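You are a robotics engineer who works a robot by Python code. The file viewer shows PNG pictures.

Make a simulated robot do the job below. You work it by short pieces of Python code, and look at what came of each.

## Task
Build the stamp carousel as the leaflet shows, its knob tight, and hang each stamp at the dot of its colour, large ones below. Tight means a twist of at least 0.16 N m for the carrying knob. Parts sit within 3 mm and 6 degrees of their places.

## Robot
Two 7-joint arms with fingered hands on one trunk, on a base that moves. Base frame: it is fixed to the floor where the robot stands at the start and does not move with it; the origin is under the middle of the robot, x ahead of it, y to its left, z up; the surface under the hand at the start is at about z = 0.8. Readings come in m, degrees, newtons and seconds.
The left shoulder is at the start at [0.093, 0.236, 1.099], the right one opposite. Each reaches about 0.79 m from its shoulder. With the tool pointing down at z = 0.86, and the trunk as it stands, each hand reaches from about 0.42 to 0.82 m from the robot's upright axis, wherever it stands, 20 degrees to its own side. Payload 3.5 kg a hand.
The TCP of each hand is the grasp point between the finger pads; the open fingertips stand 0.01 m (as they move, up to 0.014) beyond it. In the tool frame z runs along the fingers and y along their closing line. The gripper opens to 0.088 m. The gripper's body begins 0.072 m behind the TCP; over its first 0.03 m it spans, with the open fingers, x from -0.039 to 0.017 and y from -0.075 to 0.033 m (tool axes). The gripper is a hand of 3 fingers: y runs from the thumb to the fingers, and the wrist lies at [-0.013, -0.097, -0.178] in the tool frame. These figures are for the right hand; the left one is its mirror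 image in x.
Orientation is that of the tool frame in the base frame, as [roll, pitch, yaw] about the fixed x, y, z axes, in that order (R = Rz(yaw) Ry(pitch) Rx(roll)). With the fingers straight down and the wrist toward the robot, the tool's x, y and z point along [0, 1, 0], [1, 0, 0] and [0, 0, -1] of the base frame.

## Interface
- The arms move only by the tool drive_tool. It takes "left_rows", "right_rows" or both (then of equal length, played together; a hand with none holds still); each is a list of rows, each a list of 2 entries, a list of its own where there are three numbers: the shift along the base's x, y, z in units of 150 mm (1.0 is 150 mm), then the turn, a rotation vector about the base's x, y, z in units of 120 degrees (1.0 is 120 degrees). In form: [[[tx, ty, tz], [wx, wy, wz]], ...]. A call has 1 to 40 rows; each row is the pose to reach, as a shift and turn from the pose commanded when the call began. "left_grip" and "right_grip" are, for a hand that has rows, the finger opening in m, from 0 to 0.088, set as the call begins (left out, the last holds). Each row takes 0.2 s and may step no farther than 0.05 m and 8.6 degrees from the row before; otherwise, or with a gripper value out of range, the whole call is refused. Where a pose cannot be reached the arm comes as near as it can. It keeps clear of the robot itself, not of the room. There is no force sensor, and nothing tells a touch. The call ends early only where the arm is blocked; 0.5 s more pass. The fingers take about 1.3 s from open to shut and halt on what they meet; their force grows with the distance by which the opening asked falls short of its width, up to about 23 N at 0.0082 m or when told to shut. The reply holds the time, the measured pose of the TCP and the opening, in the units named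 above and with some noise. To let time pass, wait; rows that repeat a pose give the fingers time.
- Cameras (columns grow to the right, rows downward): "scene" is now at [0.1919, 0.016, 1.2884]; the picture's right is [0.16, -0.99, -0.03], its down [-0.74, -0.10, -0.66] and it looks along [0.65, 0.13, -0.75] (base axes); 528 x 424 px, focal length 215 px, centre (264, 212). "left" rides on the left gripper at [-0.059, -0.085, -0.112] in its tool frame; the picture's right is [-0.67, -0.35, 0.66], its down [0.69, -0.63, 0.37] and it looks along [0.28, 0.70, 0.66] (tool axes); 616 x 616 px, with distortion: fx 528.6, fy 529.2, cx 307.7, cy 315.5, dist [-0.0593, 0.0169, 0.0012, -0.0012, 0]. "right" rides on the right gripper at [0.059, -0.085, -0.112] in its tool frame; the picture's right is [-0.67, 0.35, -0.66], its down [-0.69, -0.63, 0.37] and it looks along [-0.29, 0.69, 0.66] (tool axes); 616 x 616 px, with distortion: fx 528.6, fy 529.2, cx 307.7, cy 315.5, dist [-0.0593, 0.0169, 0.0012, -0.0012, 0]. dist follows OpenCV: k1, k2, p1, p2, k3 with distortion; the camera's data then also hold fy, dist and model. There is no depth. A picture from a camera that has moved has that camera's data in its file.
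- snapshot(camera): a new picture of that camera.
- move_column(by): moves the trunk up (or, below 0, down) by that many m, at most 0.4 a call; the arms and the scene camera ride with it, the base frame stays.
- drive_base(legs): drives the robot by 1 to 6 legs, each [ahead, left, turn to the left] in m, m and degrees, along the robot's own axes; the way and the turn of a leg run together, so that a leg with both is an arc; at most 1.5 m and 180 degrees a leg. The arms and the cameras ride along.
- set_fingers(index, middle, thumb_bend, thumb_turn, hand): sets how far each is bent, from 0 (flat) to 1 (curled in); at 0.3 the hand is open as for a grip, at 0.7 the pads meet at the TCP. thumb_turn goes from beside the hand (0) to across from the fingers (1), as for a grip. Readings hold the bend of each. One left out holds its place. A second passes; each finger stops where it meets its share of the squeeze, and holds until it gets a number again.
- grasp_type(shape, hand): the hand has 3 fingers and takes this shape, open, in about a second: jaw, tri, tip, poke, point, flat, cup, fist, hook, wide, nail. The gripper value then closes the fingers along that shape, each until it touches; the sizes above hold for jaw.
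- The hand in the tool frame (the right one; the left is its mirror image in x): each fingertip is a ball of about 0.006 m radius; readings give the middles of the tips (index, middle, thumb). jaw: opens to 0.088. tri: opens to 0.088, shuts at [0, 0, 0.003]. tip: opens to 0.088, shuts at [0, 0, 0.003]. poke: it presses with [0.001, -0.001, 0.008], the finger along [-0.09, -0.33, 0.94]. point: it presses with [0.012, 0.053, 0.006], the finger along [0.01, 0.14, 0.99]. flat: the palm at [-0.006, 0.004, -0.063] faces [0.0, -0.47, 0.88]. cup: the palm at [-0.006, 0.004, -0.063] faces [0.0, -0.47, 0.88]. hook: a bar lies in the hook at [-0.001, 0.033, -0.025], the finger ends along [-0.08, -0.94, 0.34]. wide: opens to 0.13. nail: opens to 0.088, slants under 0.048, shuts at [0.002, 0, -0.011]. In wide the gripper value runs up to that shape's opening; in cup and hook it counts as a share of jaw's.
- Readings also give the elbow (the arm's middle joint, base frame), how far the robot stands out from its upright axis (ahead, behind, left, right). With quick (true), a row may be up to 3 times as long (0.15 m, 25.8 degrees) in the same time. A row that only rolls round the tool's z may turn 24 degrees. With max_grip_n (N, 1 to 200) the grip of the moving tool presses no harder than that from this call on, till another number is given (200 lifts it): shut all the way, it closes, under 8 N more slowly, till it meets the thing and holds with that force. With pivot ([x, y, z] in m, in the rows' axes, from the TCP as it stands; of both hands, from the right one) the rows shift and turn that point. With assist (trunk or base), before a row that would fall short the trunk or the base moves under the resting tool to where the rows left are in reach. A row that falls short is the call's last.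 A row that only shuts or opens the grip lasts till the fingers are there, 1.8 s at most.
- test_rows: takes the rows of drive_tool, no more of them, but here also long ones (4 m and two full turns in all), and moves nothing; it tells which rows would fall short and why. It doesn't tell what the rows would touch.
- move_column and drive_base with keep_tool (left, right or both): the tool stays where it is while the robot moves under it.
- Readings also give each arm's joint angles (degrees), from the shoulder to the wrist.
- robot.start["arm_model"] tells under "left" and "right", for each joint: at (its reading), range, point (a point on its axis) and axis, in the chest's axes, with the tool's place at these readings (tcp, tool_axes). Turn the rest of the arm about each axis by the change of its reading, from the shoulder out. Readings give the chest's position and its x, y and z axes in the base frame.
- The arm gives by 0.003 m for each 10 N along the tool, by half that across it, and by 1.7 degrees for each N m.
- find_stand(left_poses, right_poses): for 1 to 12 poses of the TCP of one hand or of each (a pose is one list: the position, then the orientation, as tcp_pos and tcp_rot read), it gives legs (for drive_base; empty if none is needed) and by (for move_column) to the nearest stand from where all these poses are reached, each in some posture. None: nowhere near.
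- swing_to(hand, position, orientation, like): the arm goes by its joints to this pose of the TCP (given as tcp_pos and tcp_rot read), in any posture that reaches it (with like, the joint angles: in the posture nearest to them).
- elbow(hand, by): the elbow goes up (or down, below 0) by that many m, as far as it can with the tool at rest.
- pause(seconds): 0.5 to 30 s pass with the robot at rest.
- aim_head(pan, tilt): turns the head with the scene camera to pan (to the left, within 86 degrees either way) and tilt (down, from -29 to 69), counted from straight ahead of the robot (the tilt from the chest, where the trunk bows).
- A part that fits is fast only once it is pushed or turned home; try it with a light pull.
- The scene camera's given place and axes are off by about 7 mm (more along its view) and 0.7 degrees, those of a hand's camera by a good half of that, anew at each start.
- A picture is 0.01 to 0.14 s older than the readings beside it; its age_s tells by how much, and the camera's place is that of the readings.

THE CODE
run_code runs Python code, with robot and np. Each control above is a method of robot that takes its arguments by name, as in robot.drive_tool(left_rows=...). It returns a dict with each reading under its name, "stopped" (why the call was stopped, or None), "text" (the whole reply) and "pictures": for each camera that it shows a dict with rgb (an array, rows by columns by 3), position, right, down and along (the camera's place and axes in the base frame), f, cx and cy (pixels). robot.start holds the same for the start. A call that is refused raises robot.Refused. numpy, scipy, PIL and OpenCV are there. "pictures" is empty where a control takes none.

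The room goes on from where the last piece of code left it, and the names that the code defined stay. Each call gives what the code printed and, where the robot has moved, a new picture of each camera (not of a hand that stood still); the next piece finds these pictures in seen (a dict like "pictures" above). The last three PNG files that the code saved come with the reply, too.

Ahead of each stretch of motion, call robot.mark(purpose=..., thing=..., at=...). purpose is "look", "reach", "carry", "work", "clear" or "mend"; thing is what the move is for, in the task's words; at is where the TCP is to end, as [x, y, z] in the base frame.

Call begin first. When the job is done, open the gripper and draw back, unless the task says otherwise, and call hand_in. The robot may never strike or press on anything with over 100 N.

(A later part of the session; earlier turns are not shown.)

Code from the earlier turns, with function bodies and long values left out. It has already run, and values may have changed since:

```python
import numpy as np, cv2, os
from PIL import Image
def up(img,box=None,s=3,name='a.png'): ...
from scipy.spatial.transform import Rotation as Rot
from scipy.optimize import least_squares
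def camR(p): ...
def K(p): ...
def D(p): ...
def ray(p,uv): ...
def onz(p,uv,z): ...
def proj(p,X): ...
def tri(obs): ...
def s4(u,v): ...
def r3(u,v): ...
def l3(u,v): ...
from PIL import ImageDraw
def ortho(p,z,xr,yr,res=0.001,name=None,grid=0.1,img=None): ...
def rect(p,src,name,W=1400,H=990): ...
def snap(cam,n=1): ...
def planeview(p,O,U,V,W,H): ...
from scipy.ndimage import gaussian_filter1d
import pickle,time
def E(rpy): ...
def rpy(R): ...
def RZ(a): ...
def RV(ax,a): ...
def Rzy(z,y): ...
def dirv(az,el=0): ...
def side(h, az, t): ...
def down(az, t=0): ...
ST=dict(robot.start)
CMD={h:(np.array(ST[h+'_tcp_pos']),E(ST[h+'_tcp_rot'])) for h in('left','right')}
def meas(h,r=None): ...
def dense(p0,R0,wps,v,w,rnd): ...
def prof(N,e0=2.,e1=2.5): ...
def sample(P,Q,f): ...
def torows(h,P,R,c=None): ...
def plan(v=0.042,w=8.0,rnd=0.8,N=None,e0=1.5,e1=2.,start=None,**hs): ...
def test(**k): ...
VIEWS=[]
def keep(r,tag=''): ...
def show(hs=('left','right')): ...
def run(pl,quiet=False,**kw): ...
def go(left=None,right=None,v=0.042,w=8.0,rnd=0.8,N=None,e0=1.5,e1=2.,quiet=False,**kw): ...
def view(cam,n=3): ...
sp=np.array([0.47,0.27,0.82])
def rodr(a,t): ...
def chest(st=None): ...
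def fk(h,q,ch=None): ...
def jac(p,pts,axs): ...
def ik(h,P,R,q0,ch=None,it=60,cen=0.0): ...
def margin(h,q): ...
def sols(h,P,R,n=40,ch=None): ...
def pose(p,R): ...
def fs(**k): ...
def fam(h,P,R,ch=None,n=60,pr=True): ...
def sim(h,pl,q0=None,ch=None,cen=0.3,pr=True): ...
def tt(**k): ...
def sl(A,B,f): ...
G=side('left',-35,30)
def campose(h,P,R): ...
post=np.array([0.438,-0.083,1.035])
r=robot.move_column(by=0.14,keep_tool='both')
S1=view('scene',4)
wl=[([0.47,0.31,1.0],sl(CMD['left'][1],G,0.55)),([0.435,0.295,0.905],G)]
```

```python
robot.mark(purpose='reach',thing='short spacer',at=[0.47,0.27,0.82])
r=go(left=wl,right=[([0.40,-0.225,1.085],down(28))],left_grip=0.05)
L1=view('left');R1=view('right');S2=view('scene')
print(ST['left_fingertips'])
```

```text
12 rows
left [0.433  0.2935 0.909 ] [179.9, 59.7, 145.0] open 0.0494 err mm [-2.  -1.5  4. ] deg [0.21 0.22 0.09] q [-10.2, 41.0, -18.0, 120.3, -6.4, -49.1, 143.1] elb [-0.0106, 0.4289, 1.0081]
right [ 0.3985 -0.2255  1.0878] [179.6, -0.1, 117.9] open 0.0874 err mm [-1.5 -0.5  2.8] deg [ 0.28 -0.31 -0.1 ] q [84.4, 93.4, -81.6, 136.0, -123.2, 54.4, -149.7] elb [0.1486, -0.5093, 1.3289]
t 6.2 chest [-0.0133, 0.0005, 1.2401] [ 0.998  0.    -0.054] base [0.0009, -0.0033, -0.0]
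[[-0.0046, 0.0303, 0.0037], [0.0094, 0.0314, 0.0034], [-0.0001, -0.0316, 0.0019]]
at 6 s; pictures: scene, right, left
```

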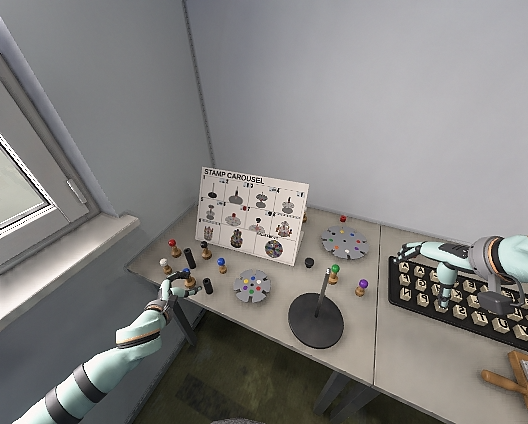

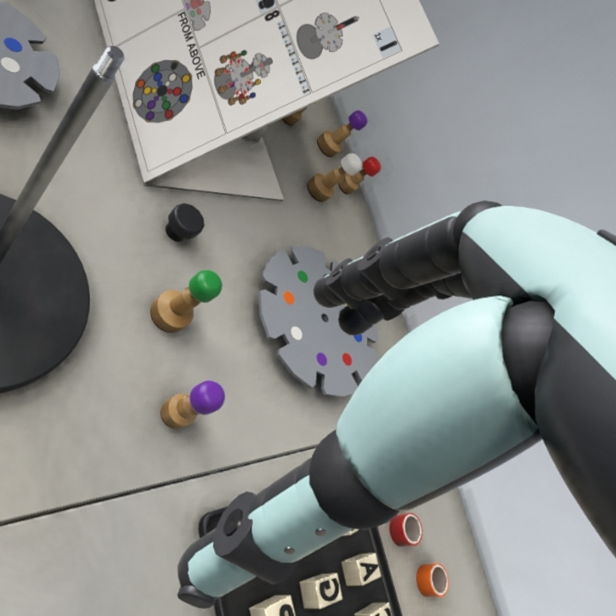

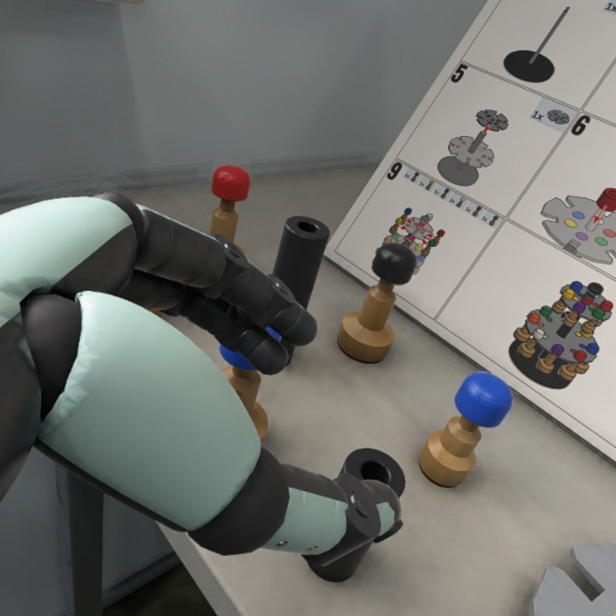

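```python
up(L1['rgb'],(200,150,616,616),3,'a.png')
up(R1['rgb'],(0,0,460,440),3,'b.png')
up(S2['rgb'],(120,150,400,360),5,'c.png')
print([(v['id'],v['cam']) for v in VIEWS])
```

```text
[(0, 'scene'), (1, 'left'), (2, 'right'), (3, 'scene'), (4, 'left'), (5, 'right'), (6, 'scene')]
at 6 s; pictures: a.png, b.png, c.png
```

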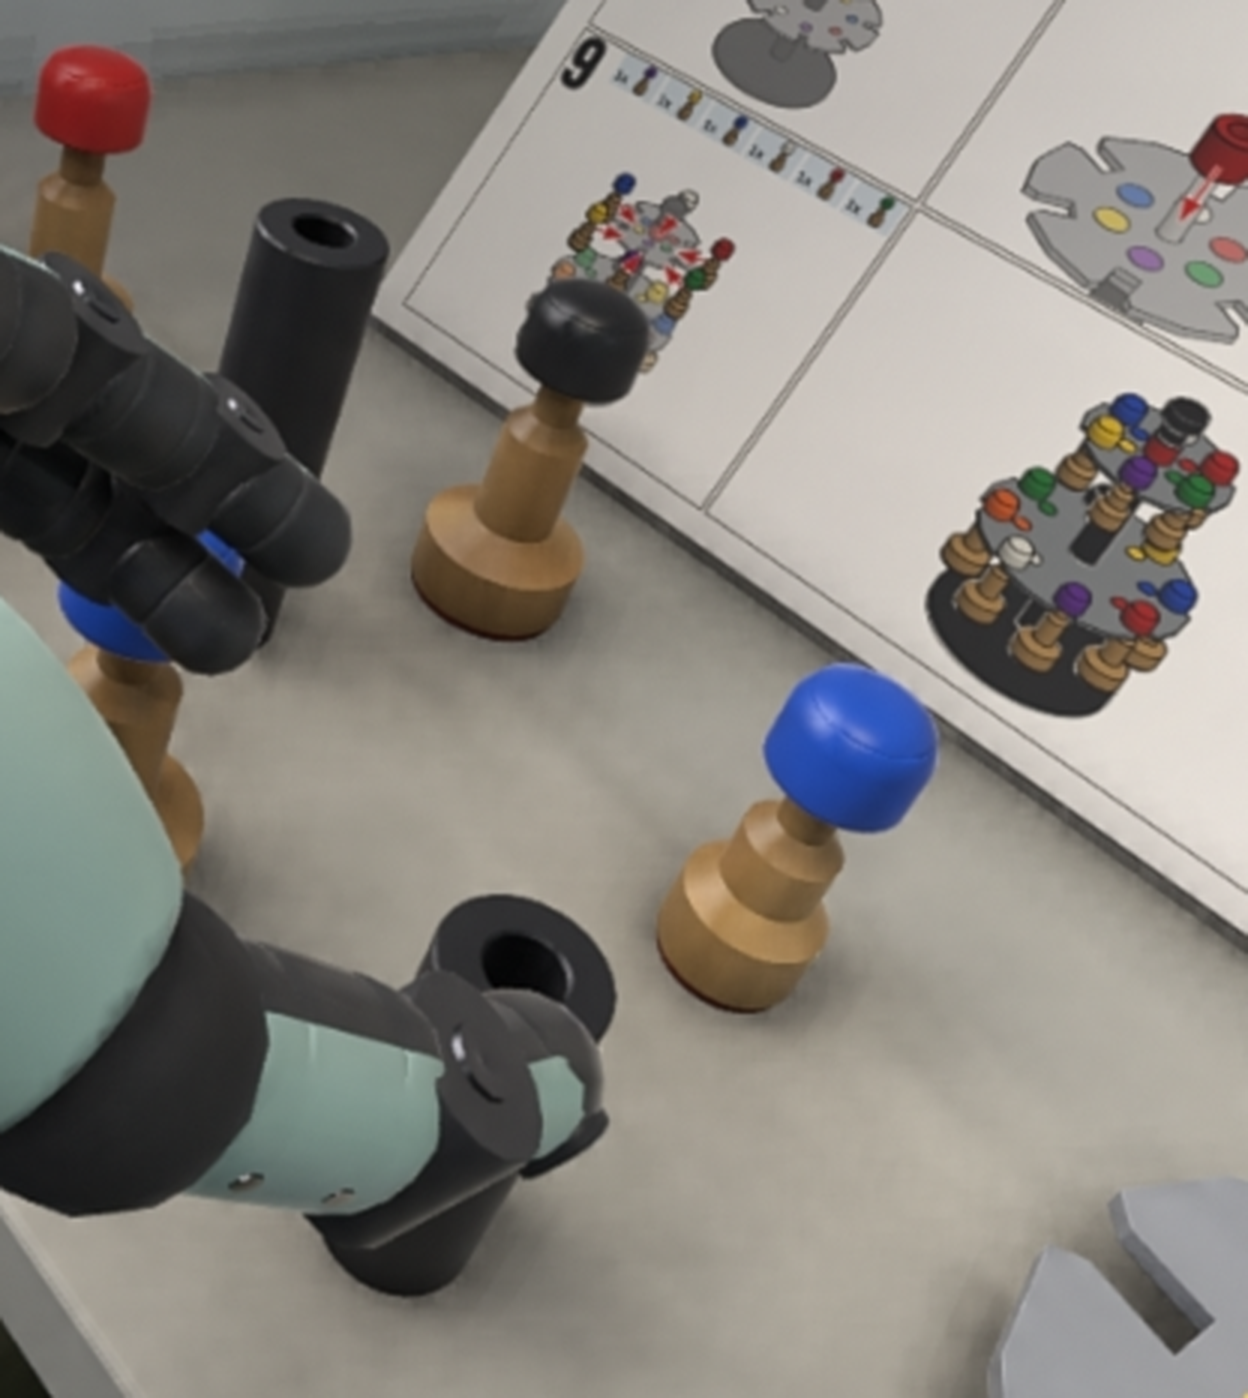

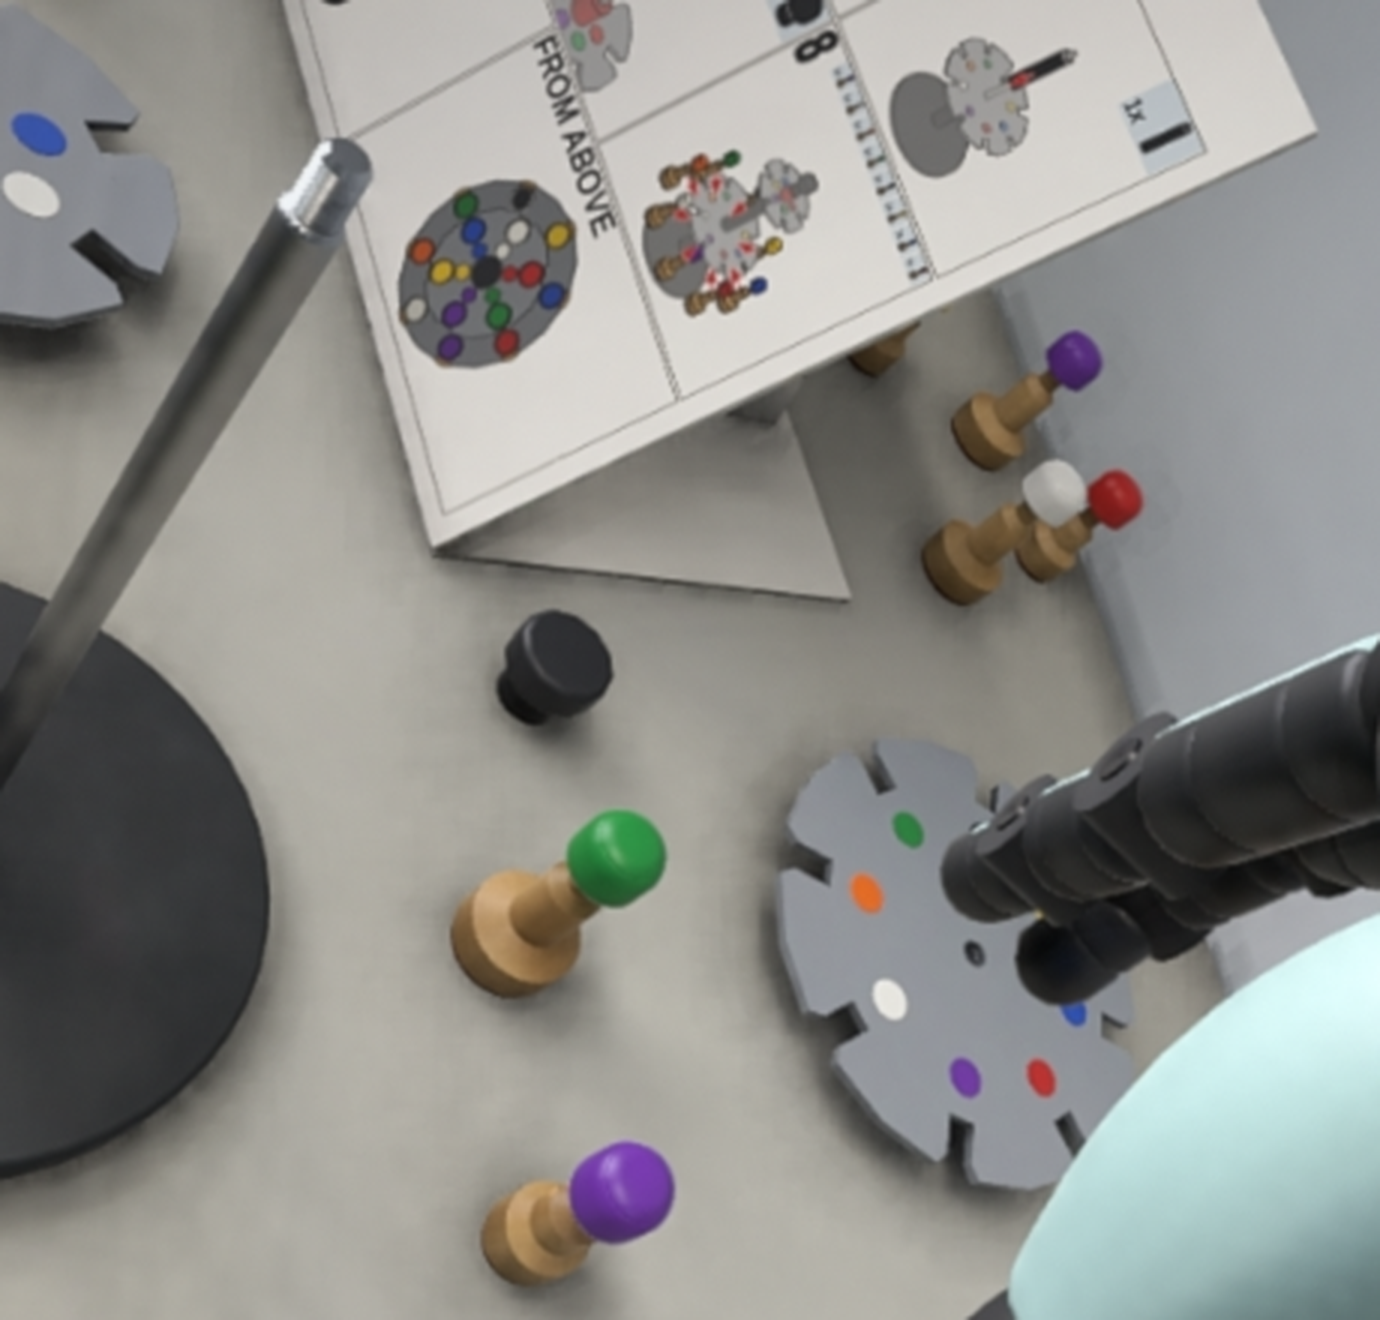

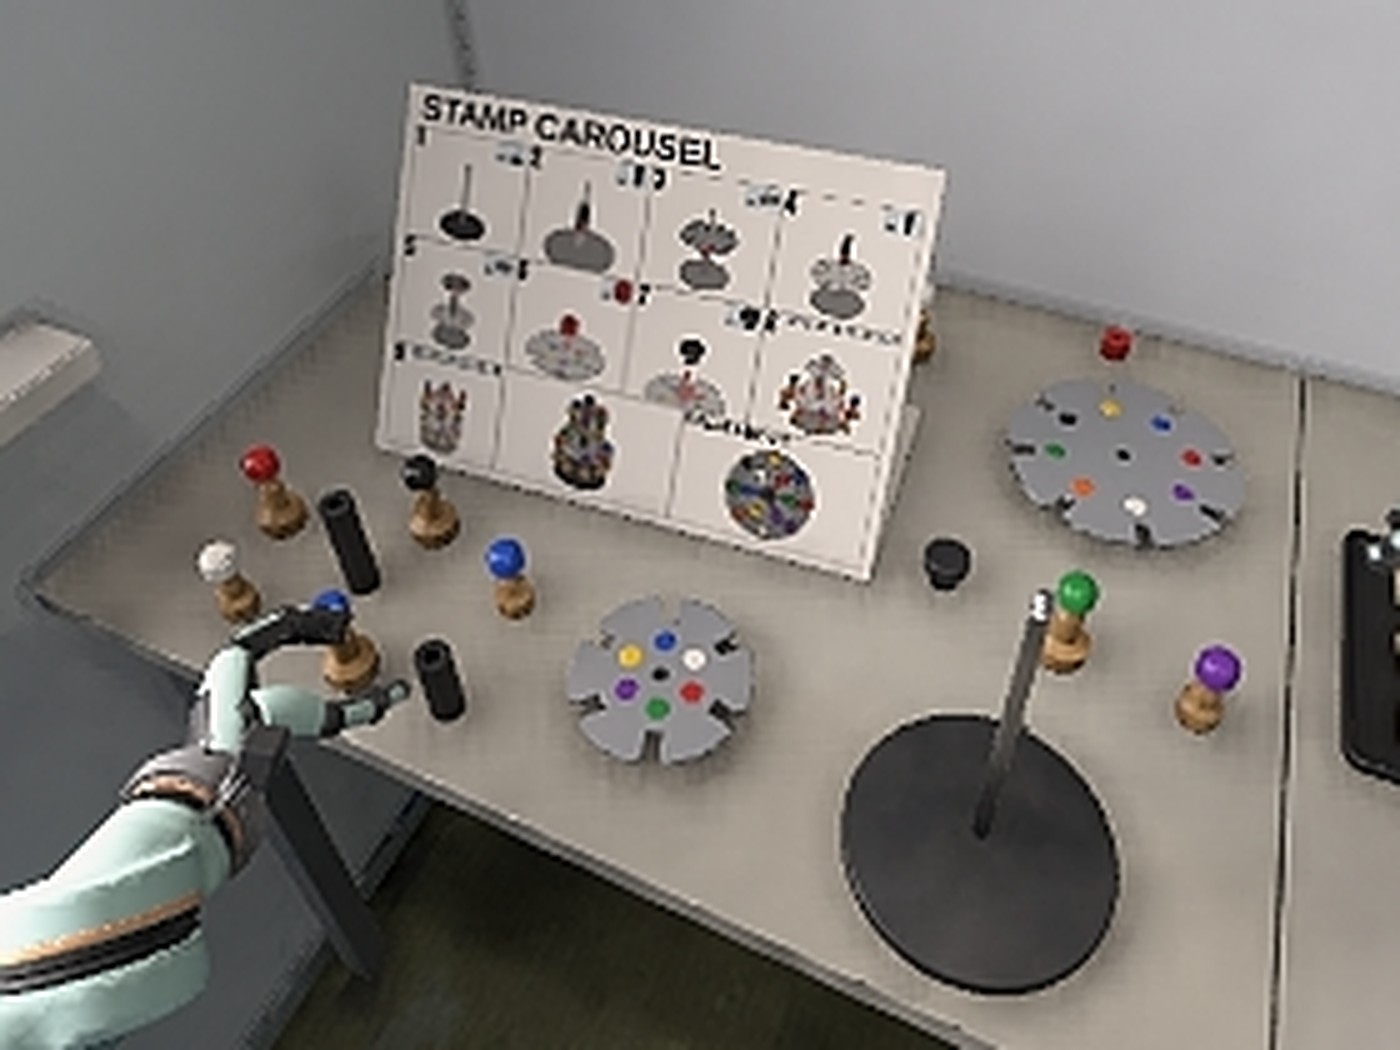

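```python
def cp(x0,y0,s): return lambda U,V:(x0+(U+.5)/s-.5,y0+(V+.5)/s-.5)
def blob(p,uv,rad):
    img=p['rgb'].astype(float);uv=np.array(uv,float)
    for it in range(3):
        x0,y0=int(round(uv[0])),int(round(uv[1]));Rr_=int(np.ceil(rad*1.35))+1
        ys,xs=np.mgrid[max(0,y0-Rr_):min(img.shape[0],y0+Rr_+1),max(0,x0-Rr_):min(img.shape[1],x0+Rr_+1)]
        d=np.hypot(xs-uv[0],ys-uv[1]);c=img[ys,xs]
        fg=np.median(c[d<=max(1,rad*.35)],0);bg=np.median(c[(d>rad*1.1)&(d<rad*1.35+1)],0)
        w=np.clip(((c-bg)@(fg-bg))/((fg-bg)@(fg-bg)),0,1);w=np.clip((w-.15)/.7,0,1)*(d<rad*1.25)
        uv=np.array([(w*xs).sum(),(w*ys).sum()])/w.sum()
    return uv
OBS=[] # (view,name,uv,sigma)
def add(v,f,d,rad=None,sg=0.7):
    for n,U in d.items():
        uv=np.array(f(*U))
        if rad: uv=blob(VIEWS[v],uv,rad)
        OBS.append((v,n,uv,sg))
f0=cp(100,80,4);f6=cp(120,150,5);f2=cp(180,230,6);f5=cp(0,0,3);f4=cp(200,150,3);f1=cp(316,330,4.5);f1b=cp(130,0,3);f2b=cp(0,280,5);f2c=cp(0,0,3)
add(0,f0,dict(Bh=(1052,430),Bgreen=(985,429),Bpurple=(1115,465),Borange=(1014,462),Bwhite=(1068,477),Bred=(1123,432),Bblue=(1091,400),Byellow=(1038,388),Bblack=(996,398),Sh=(588,645),Sblue=(592,614),Swhite=(622,630),Sred=(619,662),Sgreen=(584,678),Spurple=(553,660),Syellow=(557,629)),3,0.3)
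add(6,f6,dict(Bh=(1123,455),Bgreen=(1055,451),Bpurple=(1184,493),Borange=(1083,487),Bwhite=(1135,506),Bred=(1191,458),Bblue=(1162,423),Byellow=(1110,409),Bblack=(1067,418),Sh=(661,673),Sblue=(665,641),Swhite=(695,659),Sred=(692,691),Sgreen=(657,709),Spurple=(626,689),Syellow=(630,656)),2.5,0.3)
add(2,f2,dict(Bh=(573,584),Bgreen=(362,398),Bpurple=(650,861),Borange=(343,599),Bwhite=(468,799),Bred=(773,761),Bblue=(775,570),Byellow=(666,395),Bblack=(499,319)),7.5,0.3)
add(5,f5,dict(Bh=(974,953),Bgreen=(908,830),Bpurple=(965,1078),Borange=(867,894),Bwhite=(889,999),Bred=(1041,1078)),7,0.3)
add(5,f5,dict(Sblue=(39,134),Swhite=(31,194)),10,0.4)
add(0,f0,dict(TL=(309,48),TR=(886,101),BR=(798,557),post=(1021,521),tubeL=(254,485),tubeS=(350,629)),None,0.8)
add(6,f6,dict(TL=(411,83),TR=(944,170),BR=(869,581),BL=(375,444),tubeL=(335,503),tubeS=(434,654)),None,0.8)
add(1,f1b,dict(TL=(41,535),BL=(731,1213)),None,1);add(1,f1,dict(tubeL=(508,621)),None,.5)
add(4,f4,dict(BL=(372,315),tubeL=(323,231),tubeS=(527,964)),None,.8)
add(2,f2c,dict(BR=(128,863),TR=(996,146)),None,1);add(2,f2b,dict(post=(396,977)),None,1)
add(5,f5,dict(BR=(435,549),TR=(1317,131),post=(346,160)),None,1.5)
CAL={c:np.zeros(6) for c in('scene','left','right')}
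def cal(p,c=None,e=None):
    c=CAL[p['cam']] if c is None else c
    if e is not None: c=c+e
    M=camR(p);q=dict(p);q['position']=p['position']+M@c[:3];M2=M@Rot.from_rotvec(c[3:]).as_matrix()
    q['right'],q['down'],q['along']=M2.T;return q
PTS={}
def BA(pr=True,vn=(0.0004,0.0008),extra=None):
    from collections import Counter
    cnt=Counter(o[1] for o in OBS);obs=[o for o in OBS if cnt[o[1]]>1];names=sorted({o[1] for o in obs});ni={n:i for i,n in enumerate(names)}
    vs=sorted({o[0] for o in obs});cams=['scene','left','right']
    X0=np.array([tri([(cal(VIEWS[o[0]]),o[2]) for o in obs if o[1]==n])[0] for n in names])
    byv={v:(np.array([ni[o[1]] for o in obs if o[0]==v]),np.array([o[2] for o in obs if o[0]==v]),np.array([o[3] for o in obs if o[0]==v])) for v in vs}
    nv=len(vs);x0=np.r_[np.concatenate([CAL[c] for c in cams]),np.zeros(6*nv),X0.ravel()]
    pri=np.r_[[.005]*3,[.008]*3,([.003]*3+[.005]*3)*2,([vn[0]]*3+[vn[1]]*3)*nv]
    def res(x):
        X=x[18+6*nv:].reshape(-1,3);r=[]
        for j,v in enumerate(vs):
            p=VIEWS[v];k=cams.index(p['cam']);i,uv,sg=byv[v]
            r.append(((proj(cal(p,x[6*k:6*k+6],x[18+6*j:24+6*j]),X[i])-uv)/sg[:,None]).ravel())
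        r.append(x[:18+6*nv]/pri)
        if extra: r.append(extra({c:x[6*k:6*k+6] for k,c in enumerate(cams)},dict(zip(names,X))))
        return np.concatenate(r)
    s=least_squares(res,x0,loss='soft_l1',f_scale=2.,x_scale=1e-3,max_nfev=25)
    x=s.x;C=np.linalg.inv(s.jac.T@s.jac);sd=np.sqrt(np.diag(C))
    for k,c in enumerate(cams):
        CAL[c]=x[6*k:6*k+6].copy()
        if pr: print(c,(CAL[c][:3]*1e3).round(1),np.degrees(CAL[c][3:]).round(2),'sd',(sd[6*k:6*k+3]*1e3).round(1),np.degrees(sd[6*k+3:6*k+6]).round(2))
    X=x[18+6*nv:].reshape(-1,3);PTS.update(zip(names,X))
    for j,v in enumerate(vs):
        VIEWS[v]['e']=x[18+6*j:24+6*j].copy();i,uv,sg=byv[v];rr=proj(cal(VIEWS[v],None,VIEWS[v]['e']),X[i])-uv
        if pr: print(v,VIEWS[v]['cam'],len(i),'rms %.2f'%np.sqrt((rr**2).mean()),'e',(VIEWS[v]['e'][:3]*1e3).round(1),np.degrees(VIEWS[v]['e'][3:]).round(2),[(names[a],b.round(1).tolist()) for a,b,c in zip(i,rr,sg) if np.abs(b).max()>3.5*c][:6])
    return dict(zip(names,sd[18+6*nv:].reshape(-1,3)))
def cv(p): 
    if isinstance(p,int): p=VIEWS[p]
    return cal(p,None,p.get('e'))
sdp=BA()
for n in PTS: print(n,PTS[n],(sdp[n]*1e3).round(1))
```

```text
scene [-2.1 -1.5  1.1] [ 0.34 -0.59  0.33] sd [2.5 2.2 2.4] [0.17 0.19 0.18]
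left [1.8 3.8 1. ] [0.12 0.   0.09] sd [2.3 1.6 2.8] [0.22 0.25 0.27]
right [ 0.5  4.5 -4.3] [-0.45  0.14 -0.09] sd [1.9 1.9 2.5] [0.23 0.18 0.17]
0 scene 22 rms 0.14 e [-0.1  0.  -0. ] [-0.   -0.01  0.01] []
1 left 3 rms 0.38 e [-0.  0.  0.] [0. 0. 0.] []
2 right 12 rms 0.08 e [-0.2  0.  -0.1] [-0.   -0.02  0.  ] []
4 left 3 rms 0.30 e [0. 0. 0.] [ 0. -0. -0.] []
5 right 11 rms 0.19 e [0.2 0.  0. ] [-0.    0.02 -0.01] []
6 scene 22 rms 0.20 e [ 0.1 -0.   0.1] [ 0.01  0.01 -0.  ] []
BL [0.6827 0.4163 0.8037] [5.9 4.8 5.5]
BR [0.6065 0.0027 0.8055] [2.7 1.8 4.5]
Bblack [ 0.7767 -0.1473  0.8259] [7.  2.4 7.1]
Bblue [ 0.7859 -0.2228  0.8223] [6.9 3.3 7. ]
Bgreen [ 0.7403 -0.1352  0.8241] [2.  1.6 3.2]
Bh [ 0.744  -0.1874  0.8241] [2.  1.6 3.2]
Borange [ 0.7044 -0.1531  0.8241] [1.8 1.6 3.1]
Bpurple [ 0.7095 -0.2272  0.8243] [1.9 1.6 3.2]
Bred [ 0.7477 -0.2399  0.8243] [2.1 1.7 3.3]
Bwhite [ 0.6916 -0.1912  0.8241] [1.8 1.6 3.1]
Byellow [ 0.7967 -0.1837  0.824 ] [7.7 3.  7.5]
Sblue [0.5238 0.1371 0.8223] [2.3 1.9 3.7]
Sgreen [0.4704 0.1304 0.8292] [11.7  4.6 19.6]
Sh [0.4983 0.1347 0.8233] [12.1  4.5 18.8]
Spurple [0.4838 0.1541 0.8241] [10.7  4.8 17.3]
Sred [0.4884 0.112  0.8233] [13.7  4.3 22. ]
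Swhite [0.5137 0.1151 0.8224] [2.2 1.8 3.6]
Syellow [0.5089 0.1574 0.823 ] [11.1  4.7 16.7]
TL [0.8344 0.3934 1.0649] [12.3  5.5  5. ]
TR [ 0.7539 -0.0232  1.066 ] [3.7 1.6 2.9]
post [ 0.4275 -0.0708  1.0465] [1.5 1.7 2.3]
tubeL [0.5528 0.3713 0.8902] [3.5 3.7 3.8]
tubeS [0.4666 0.2734 0.8615] [4.1 2.3 5.4]
at 6 s; pictures: none, as the robot has not moved
```

```python
LW,LH=860,600
def leafframe():
    TLp,TRp,BLp,BRp=[PTS[k] for k in('TL','TR','BL','BR')]
    U=(TRp-TLp+BRp-BLp)/2;V=(BLp-TLp+BRp-TRp)/2;O=(TLp+TRp+BLp+BRp)/4-U/2-V/2;return O,U,V
LF=leafframe();print(LF,np.linalg.norm(LF[1]),np.linalg.norm(LF[2]))
def lrect(v):
    p=cv(v);O,U,V=LF;u,w=np.meshgrid(np.linspace(0,1,LW),np.linspace(0,1,LH))
    Pw=O+u.ravel()[:,None]*U+w.ravel()[:,None]*V
    uv=proj(p,Pw).astype(np.float32);c=(Pw-p['position'])@camR(p);uv[(c[:,2]<0.02)|(np.hypot(c[:,0],c[:,1])>1.7*c[:,2])]=-10
    g=cv2.remap(p['rgb'],uv[:,0].reshape(LH,LW),uv[:,1].reshape(LH,LW),cv2.INTER_CUBIC)
    m=((uv[:,0]>1)&(uv[:,1]>1)&(uv[:,0]<p['rgb'].shape[1]-2)&(uv[:,1]<p['rgb'].shape[0]-2)).reshape(LH,LW)
    return cv2.cvtColor(g,cv2.COLOR_RGB2GRAY).astype(np.float32),m
def l2w(x,y): O,U,V=LF;return O+U*x/(LW-1)+V*y/(LH-1)
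def match(T,I,x,y,h,sr):
    x0,y0=max(0,x-h-sr),max(0,y-h-sr);Iw=I[y0:y+h+sr+1,x0:x+h+sr+1]
    s=cv2.matchTemplate(Iw,T,cv2.TM_CCOEFF_NORMED);j,i=np.unravel_index(s.argmax(),s.shape)
    if not(0<i<s.shape[1]-1 and 0<j<s.shape[0]-1): return None
    dx=(s[j,i-1]-s[j,i+1])/(2*(s[j,i-1]-2*s[j,i]+s[j,i+1]));dy=(s[j-1,i]-s[j+1,i])/(2*(s[j-1,i]-2*s[j,i]+s[j+1,i]))
    return x0+i+dx+h,y0+j+dy+h,s[j,i]
LEAF={}  # name -> (ref view, x, y)
RC={}
def leafpts(refs):
    taken=[(a[1],a[2]) for a in LEAF.values()]
    for v in refs:
        RC[v]=g,m=lrect(v); gs,_=lrect(0)
        mm=cv2.erode(m.astype(np.uint8),np.ones((57,57),np.uint8),borderValue=0)
        c=cv2.goodFeaturesToTrack(cv2.GaussianBlur(g,(0,0),2),200,0.03,45,mask=mm,blockSize=21)
        for x,y in c.reshape(-1,2).astype(int):
            if taken and np.min(np.hypot(*(np.array(taken)-[x,y]).T))<50: continue
            mt=match(cv2.GaussianBlur(g,(0,0),2.5)[y-26:y+27,x-26:x+27],gs,x,y,26,14)
            if mt is None or mt[2]<0.8: continue
            n='lf%d'%len(LEAF);LEAF[n]=(v,x,y);taken.append((x,y));OBS.append((v,n,proj(cv(v),l2w(x,y)),0.3))
def leafobs(v,sr=14):
    I,m=lrect(v);k=0;sc=VIEWS[v]['cam']=='scene'
    for n,(rv,x,y) in LEAF.items():
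        if rv==v or not m[max(0,y-30):y+31,max(0,x-30):x+31].all(): continue
        g=RC[rv][0]; g=cv2.GaussianBlur(g,(0,0),2.5) if sc else g
        mt=match(g[y-26:y+27,x-26:x+27],I,x,y,26,sr)
        if mt and mt[2]>(0.85 if sc else 0.88): OBS.append((v,n,proj(cv(v),l2w(mt[0],mt[1])),0.3));k+=1
    return k
leafpts([1,2,4,5]);print(len(LEAF))
for v in(0,1,2,4,5,6): print(v,leafobs(v))
def planar(cs,X):
    A=np.array([X[n] for n in X if n.startswith('lf')]);A0=A-A.mean(0);nn=np.linalg.svd(A0,full_matrices=False)[2][2];nn*=np.sign(nn[0])
    r=[A0@nn/0.0002]
    for g in('B','S'):
        z=np.array([X[n][2] for n in X if n[0]==g and n[1:] in('h','green','purple','orange','white','red','blue','yellow','black')]);r.append((z-z.mean())/0.0002)
    r.append([(X['TL'][2]-X['TR'][2])/.001,(X['BL'][2]-X['BR'][2])/.001])
    return np.concatenate(r)
t0=time.time();sdp=BA(extra=planar);print(time.time()-t0)
for n in PTS:
    if not n.startswith('lf'): print(n,PTS[n],(sdp[n]*1e3).round(1))
```

```text
(array([0.8334, 0.3927, 1.0647]), array([-0.0784, -0.4151,  0.0015]), array([-0.1496,  0.0244, -0.2609])) 0.422421837693895 0.3017037530949766
57
0 54
1 1
2 1
4 15
5 14
6 54
scene [-2.6 -1.3  2.2] [ 0.36 -0.53  0.28] sd [1.9 1.6 1.8] [0.12 0.14 0.15]
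left [2.5 3.  1.7] [0.06 0.05 0.23] sd [1.4 1.1 1.9] [0.13 0.16 0.16]
right [ 1.2  4.1 -4.7] [-0.48  0.09 -0.06] sd [1.5 1.4 1.6] [0.14 0.13 0.14]
0 scene 76 rms 0.13 e [-0.  -0.  -0.1] [ 0.   -0.01  0.  ] []
1 left 42 rms 0.12 e [0.  0.1 0. ] [-0.01  0.01  0.01] []
2 right 27 rms 0.08 e [-0.1 -0.   0. ] [-0.01 -0.02  0.03] []
4 left 18 rms 0.13 e [ 0. -0.  0.] [ 0.01 -0.01 -0.01] []
5 right 30 rms 0.12 e [ 0.2  0.1 -0.1] [ 0.    0.02 -0.03] []
6 scene 76 rms 0.12 e [0.  0.  0.1] [-0.  0. -0.] []
2.6183671951293945
BL [0.6806 0.4143 0.806 ] [2.8 1.8 2.3]
BR [0.6066 0.0028 0.806 ] [1.9 1.1 2.4]
Bblack [ 0.7785 -0.1479  0.8246] [1.8 1.  2. ]
Bblue [ 0.7838 -0.222   0.8246] [1.8 1.2 2. ]
Bgreen [ 0.7403 -0.1353  0.8246] [1.6 1.  2. ]
Bh [ 0.7438 -0.1874  0.8246] [1.6 1.  2. ]
Borange [ 0.7043 -0.1531  0.8246] [1.5 1.  2. ]
Bpurple [ 0.7095 -0.2272  0.8246] [1.6 1.1 2. ]
Bred [ 0.7477 -0.2399  0.8246] [1.7 1.1 2. ]
Bwhite [ 0.6915 -0.1912  0.8246] [1.5 1.  2. ]
Byellow [ 0.7964 -0.1837  0.8246] [1.8 1.1 2. ]
Sblue [0.523  0.1363 0.8238] [1.4 1.2 1.8]
Sgreen [0.474  0.1311 0.8238] [1.5 1.3 1.8]
Sh [0.4983 0.1341 0.8238] [1.5 1.3 1.8]
Spurple [0.4843 0.1537 0.8238] [1.5 1.3 1.8]
Sred [0.4884 0.1115 0.8238] [1.5 1.3 1.8]
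Swhite [0.513  0.1144 0.8238] [1.4 1.2 1.8]
Syellow [0.5087 0.1567 0.8238] [1.6 1.3 1.8]
TL [0.8281 0.3899 1.0663] [5.3 2.1 2.1]
TR [ 0.7542 -0.0234  1.0664] [3.4 1.1 1.9]
post [ 0.4277 -0.0708  1.0471] [1.2 1.2 1.6]
tubeL [0.5519 0.3699 0.8917] [1.7 1.4 1.7]
tubeS [0.4678 0.2734 0.8616] [3.1 1.4 3.5]
at 6 s; pictures: none, as the robot has not moved
```

```python
from scipy.ndimage import map_coordinates
def basis(a):
    a=np.array(a,float);a/=np.linalg.norm(a);u=np.cross(a,[0,1,0] if abs(a[1])<.9 else [1,0,0]);u/=np.linalg.norm(u);return u,np.cross(a,u),a
def circ(c,r,a=(0,0,1),th=None):
    u,w,_=basis(a);th=np.linspace(0,2*np.pi,60) if th is None else th
    return np.array(c)+r*(np.cos(th)[:,None]*u+np.sin(th)[:,None]*w)
def arc(p,c,r,a,d0,d1,n=16):
    # angle measured from the direction toward the camera
    a=np.array(a,float);a/=np.linalg.norm(a);u=p['position']-c;u=u-a*(u@a);u/=np.linalg.norm(u);w=np.cross(a,u);th=np.radians(np.linspace(d0,d1,n))
    return np.array(c)+r*(np.cos(th)[:,None]*u+np.sin(th)[:,None]*w)
def sil(p,c,r,a,h0,h1,s,n=14):
    a=np.array(a,float);a/=np.linalg.norm(a);u=p['position']-c;u=u-a*(u@a);d=np.linalg.norm(u);u/=d;w=np.cross(a,u);th=s*np.arccos(r/d)
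    return np.array(c)+r*(np.cos(th)*u+np.sin(th)*w)+np.linspace(h0,h1,n)[:,None]*a
def sph(p,c,r):
    d=np.array(c)-p['position'];n=np.linalg.norm(d);return circ(c-d/n*r*r/n,r*np.sqrt(1-(r/n)**2),d)
def over(p,curves,name,box=None,s=None,pts=None,gam=1.,mg=25):
    uvs=[proj(p,np.array(c).reshape(-1,3)) for c in curves]
    H,W=p['rgb'].shape[:2]
    if box is None:
        A=np.concatenate(uvs);box=(int(max(0,A[:,0].min()-mg)),int(max(0,A[:,1].min()-mg)),int(min(W,A[:,0].max()+mg)),int(min(H,A[:,1].max()+mg)))
    s=s or min(10,900/max(box[2]-box[0],box[3]-box[1]))
    img=p['rgb'] if gam==1 else (255*(p['rgb']/255.)**gam).astype(np.uint8)
    im=Image.fromarray(img).crop(box);im=im.resize((int(im.width*s),int(im.height*s)),Image.BICUBIC);d=ImageDraw.Draw(im)
    for uv in uvs:
        q=(uv-box[:2]+.5)*s-.5
        if len(q)==1: d.line([q[0,0]-5,q[0,1],q[0,0]+5,q[0,1]],fill=(0,255,0));d.line([q[0,0],q[0,1]-5,q[0,0],q[0,1]+5],fill=(0,255,0))
        else: d.line([tuple(x) for x in q],fill=(0,255,0),width=1)
    if pts is not None and len(pts):
        for x in (np.array(pts)-box[:2]+.5)*s-.5: d.ellipse([x[0]-1.5,x[1]-1.5,x[0]+1.5,x[1]+1.5],fill=(255,0,255))
    if name: im.save(name)
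    return im
def tile(ims,name,H=700):
    ims=[i.resize((max(1,int(i.width*H/i.height)),H)) if i.height!=H else i for i in ims]
    W=sum(i.width for i in ims);o=Image.new('RGB',(W,H));x=0
    for i in ims: o.paste(i,(x,0));x+=i.width
    if W>2000: o=o.resize((2000,int(H*2000/W)),Image.LANCZOS)
    o.save(name)
def edges(p,C,sr,thr=4):
    uv=proj(p,C);t=np.gradient(uv,axis=0);t/=np.linalg.norm(t,axis=1)[:,None]+1e-9;nn=np.c_[-t[:,1],t[:,0]]
    if 'g' not in p: p['g']=255*(p['rgb'].astype(np.float32)/255)**0.7
    o=np.arange(-sr-1,sr+1.01,0.25);H,W=p['rgb'].shape[:2]
    pr=0
    for dt in(-1,0,1):
        xy=uv[:,None]+o[None,:,None]*nn[:,None]+dt*t[:,None]
        pr=pr+np.stack([map_coordinates(p['g'][...,k],[xy[...,1],xy[...,0]],order=1,mode='nearest') for k in range(3)],-1)/3
    g=np.linalg.norm(gaussian_filter1d(pr,2.5,axis=1,order=1),axis=2)*4/1.73
    gw=g*np.exp(-0.5*(o/(sr*1.0))**2);gw[:,:4]=0;gw[:,-4:]=0;j=gw.argmax(1);i=np.arange(len(C))
    for _ in range(3): j=np.clip(np.where(g[i,np.clip(j+1,0,len(o)-1)]>g[i,j],j+1,np.where(g[i,j-1]>g[i,j],j-1,j)),1,len(o)-2)
    den=g[i,j-1]-2*g[i,j]+g[i,j+1];off=o[j]+0.25*np.where(den<0,(g[i,j-1]-g[i,j+1])/(2*np.minimum(den,-1e-9)),0).clip(-1,1)
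    ok=(g[i,j]>thr)&(np.abs(off)<=sr)&(uv[:,0]>2)&(uv[:,1]>2)&(uv[:,0]<W-3)&(uv[:,1]<H-3)
    return uv+off[:,None]*nn,nn,ok
def efit(model,x0,views,pri=None,srs=(5,3,2,1.5),thr=3,name=None,gam=0.7,masks=None,prt=True):
    # model(x,k,p) -> list of 3D polylines seen in view k
    x=np.array(x0,float);x00=x.copy();pri=np.array(pri if pri is not None else [0.02]*len(x))
    for sr in srs:
        ed=[]
        for k,p in enumerate(views):
            e=[edges(p,C,sr*(0.6 if p['cam']=='scene' and sr>2 else 1),thr) for C in model(x,k,p)]
            q,nn,ok=[np.concatenate(a) for a in zip(*e)]
            if masks and masks[k] is not None: ok=ok&~masks[k][np.clip(q[:,1].round().astype(int),0,masks[k].shape[0]-1),np.clip(q[:,0].round().astype(int),0,masks[k].shape[1]-1)]
            ed.append((q,nn,ok))
        def res(x): return np.r_[np.concatenate([(((proj(p,np.concatenate(model(x,k,p)))-ed[k][0])*ed[k][1]).sum(1))[ed[k][2]] for k,p in enumerate(views)])/0.5,(x-x00)/pri]
        s=least_squares(res,x,loss='cauchy',f_scale=max(1,sr/2),x_scale=pri,max_nfev=20);x=s.x
    r=s.fun[:-len(x)]*0.5;sd=np.sqrt(np.diag(np.linalg.inv(s.jac.T@s.jac)))
    if prt: print('fit',x.round(5),'sd',(sd*1e3).round(2),'n',len(r),'med %.2f'%np.median(np.abs(r)),'inl %.2f'%np.mean(np.abs(r)<0.7))
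    if name: tile([over(p,model(x,k,p),None,pts=ed[k][0][ed[k][2]],gam=gam,mg=8 if p['cam']=='scene' else 25) for k,p in enumerate(views)],name)
    return x
Z=np.array([0,0,1.])
ZT=0.802
def tubem(x,k,p):
    c=np.array([x[0],x[1],x[2]]);ro,ri,hh=x[3:6]
    return [arc(p,c,ro-.0005,Z,100,260),arc(p,c,ri,Z,0,345,20),sil(p,c,ro,Z,-hh+.002,-.002,1),sil(p,c,ro,Z,-hh+.002,-.002,-1),arc(p,c-[0,0,hh],ro,Z,-70,70)]
xL=efit(tubem,[*PTS['tubeL'],0.012,0.0055,0.09],[cv(1),cv(4),cv(0)],name='a.png')
xS=efit(tubem,[*PTS['tubeS'],0.012,0.0055,0.06],[cv(4),cv(0),cv(6)],name='b.png')
ims=[]
for v in(1,4,5):
    p=cv(v);h=p['cam'];t,R=meas(h,p['st'])
    ims.append(over(p,[sph(p,t+R.apply(f),0.006) for f in p['st'][h+'_fingertips']],None,gam=.6,mg=40))
tile(ims,'c.png',900)
```

```text
fit [0.5524 0.3703 0.8916 0.0118 0.0053 0.0894] sd [0.14 0.1  0.13 0.05 0.1  0.31] n 217 med 0.19 inl 0.90
fit [0.4668 0.2732 0.8619 0.0119 0.0052 0.0595] sd [0.28 0.07 0.33 0.07 0.11 0.26] n 220 med 0.17 inl 0.91
at 6 s; pictures: a.png, b.png, c.png
```

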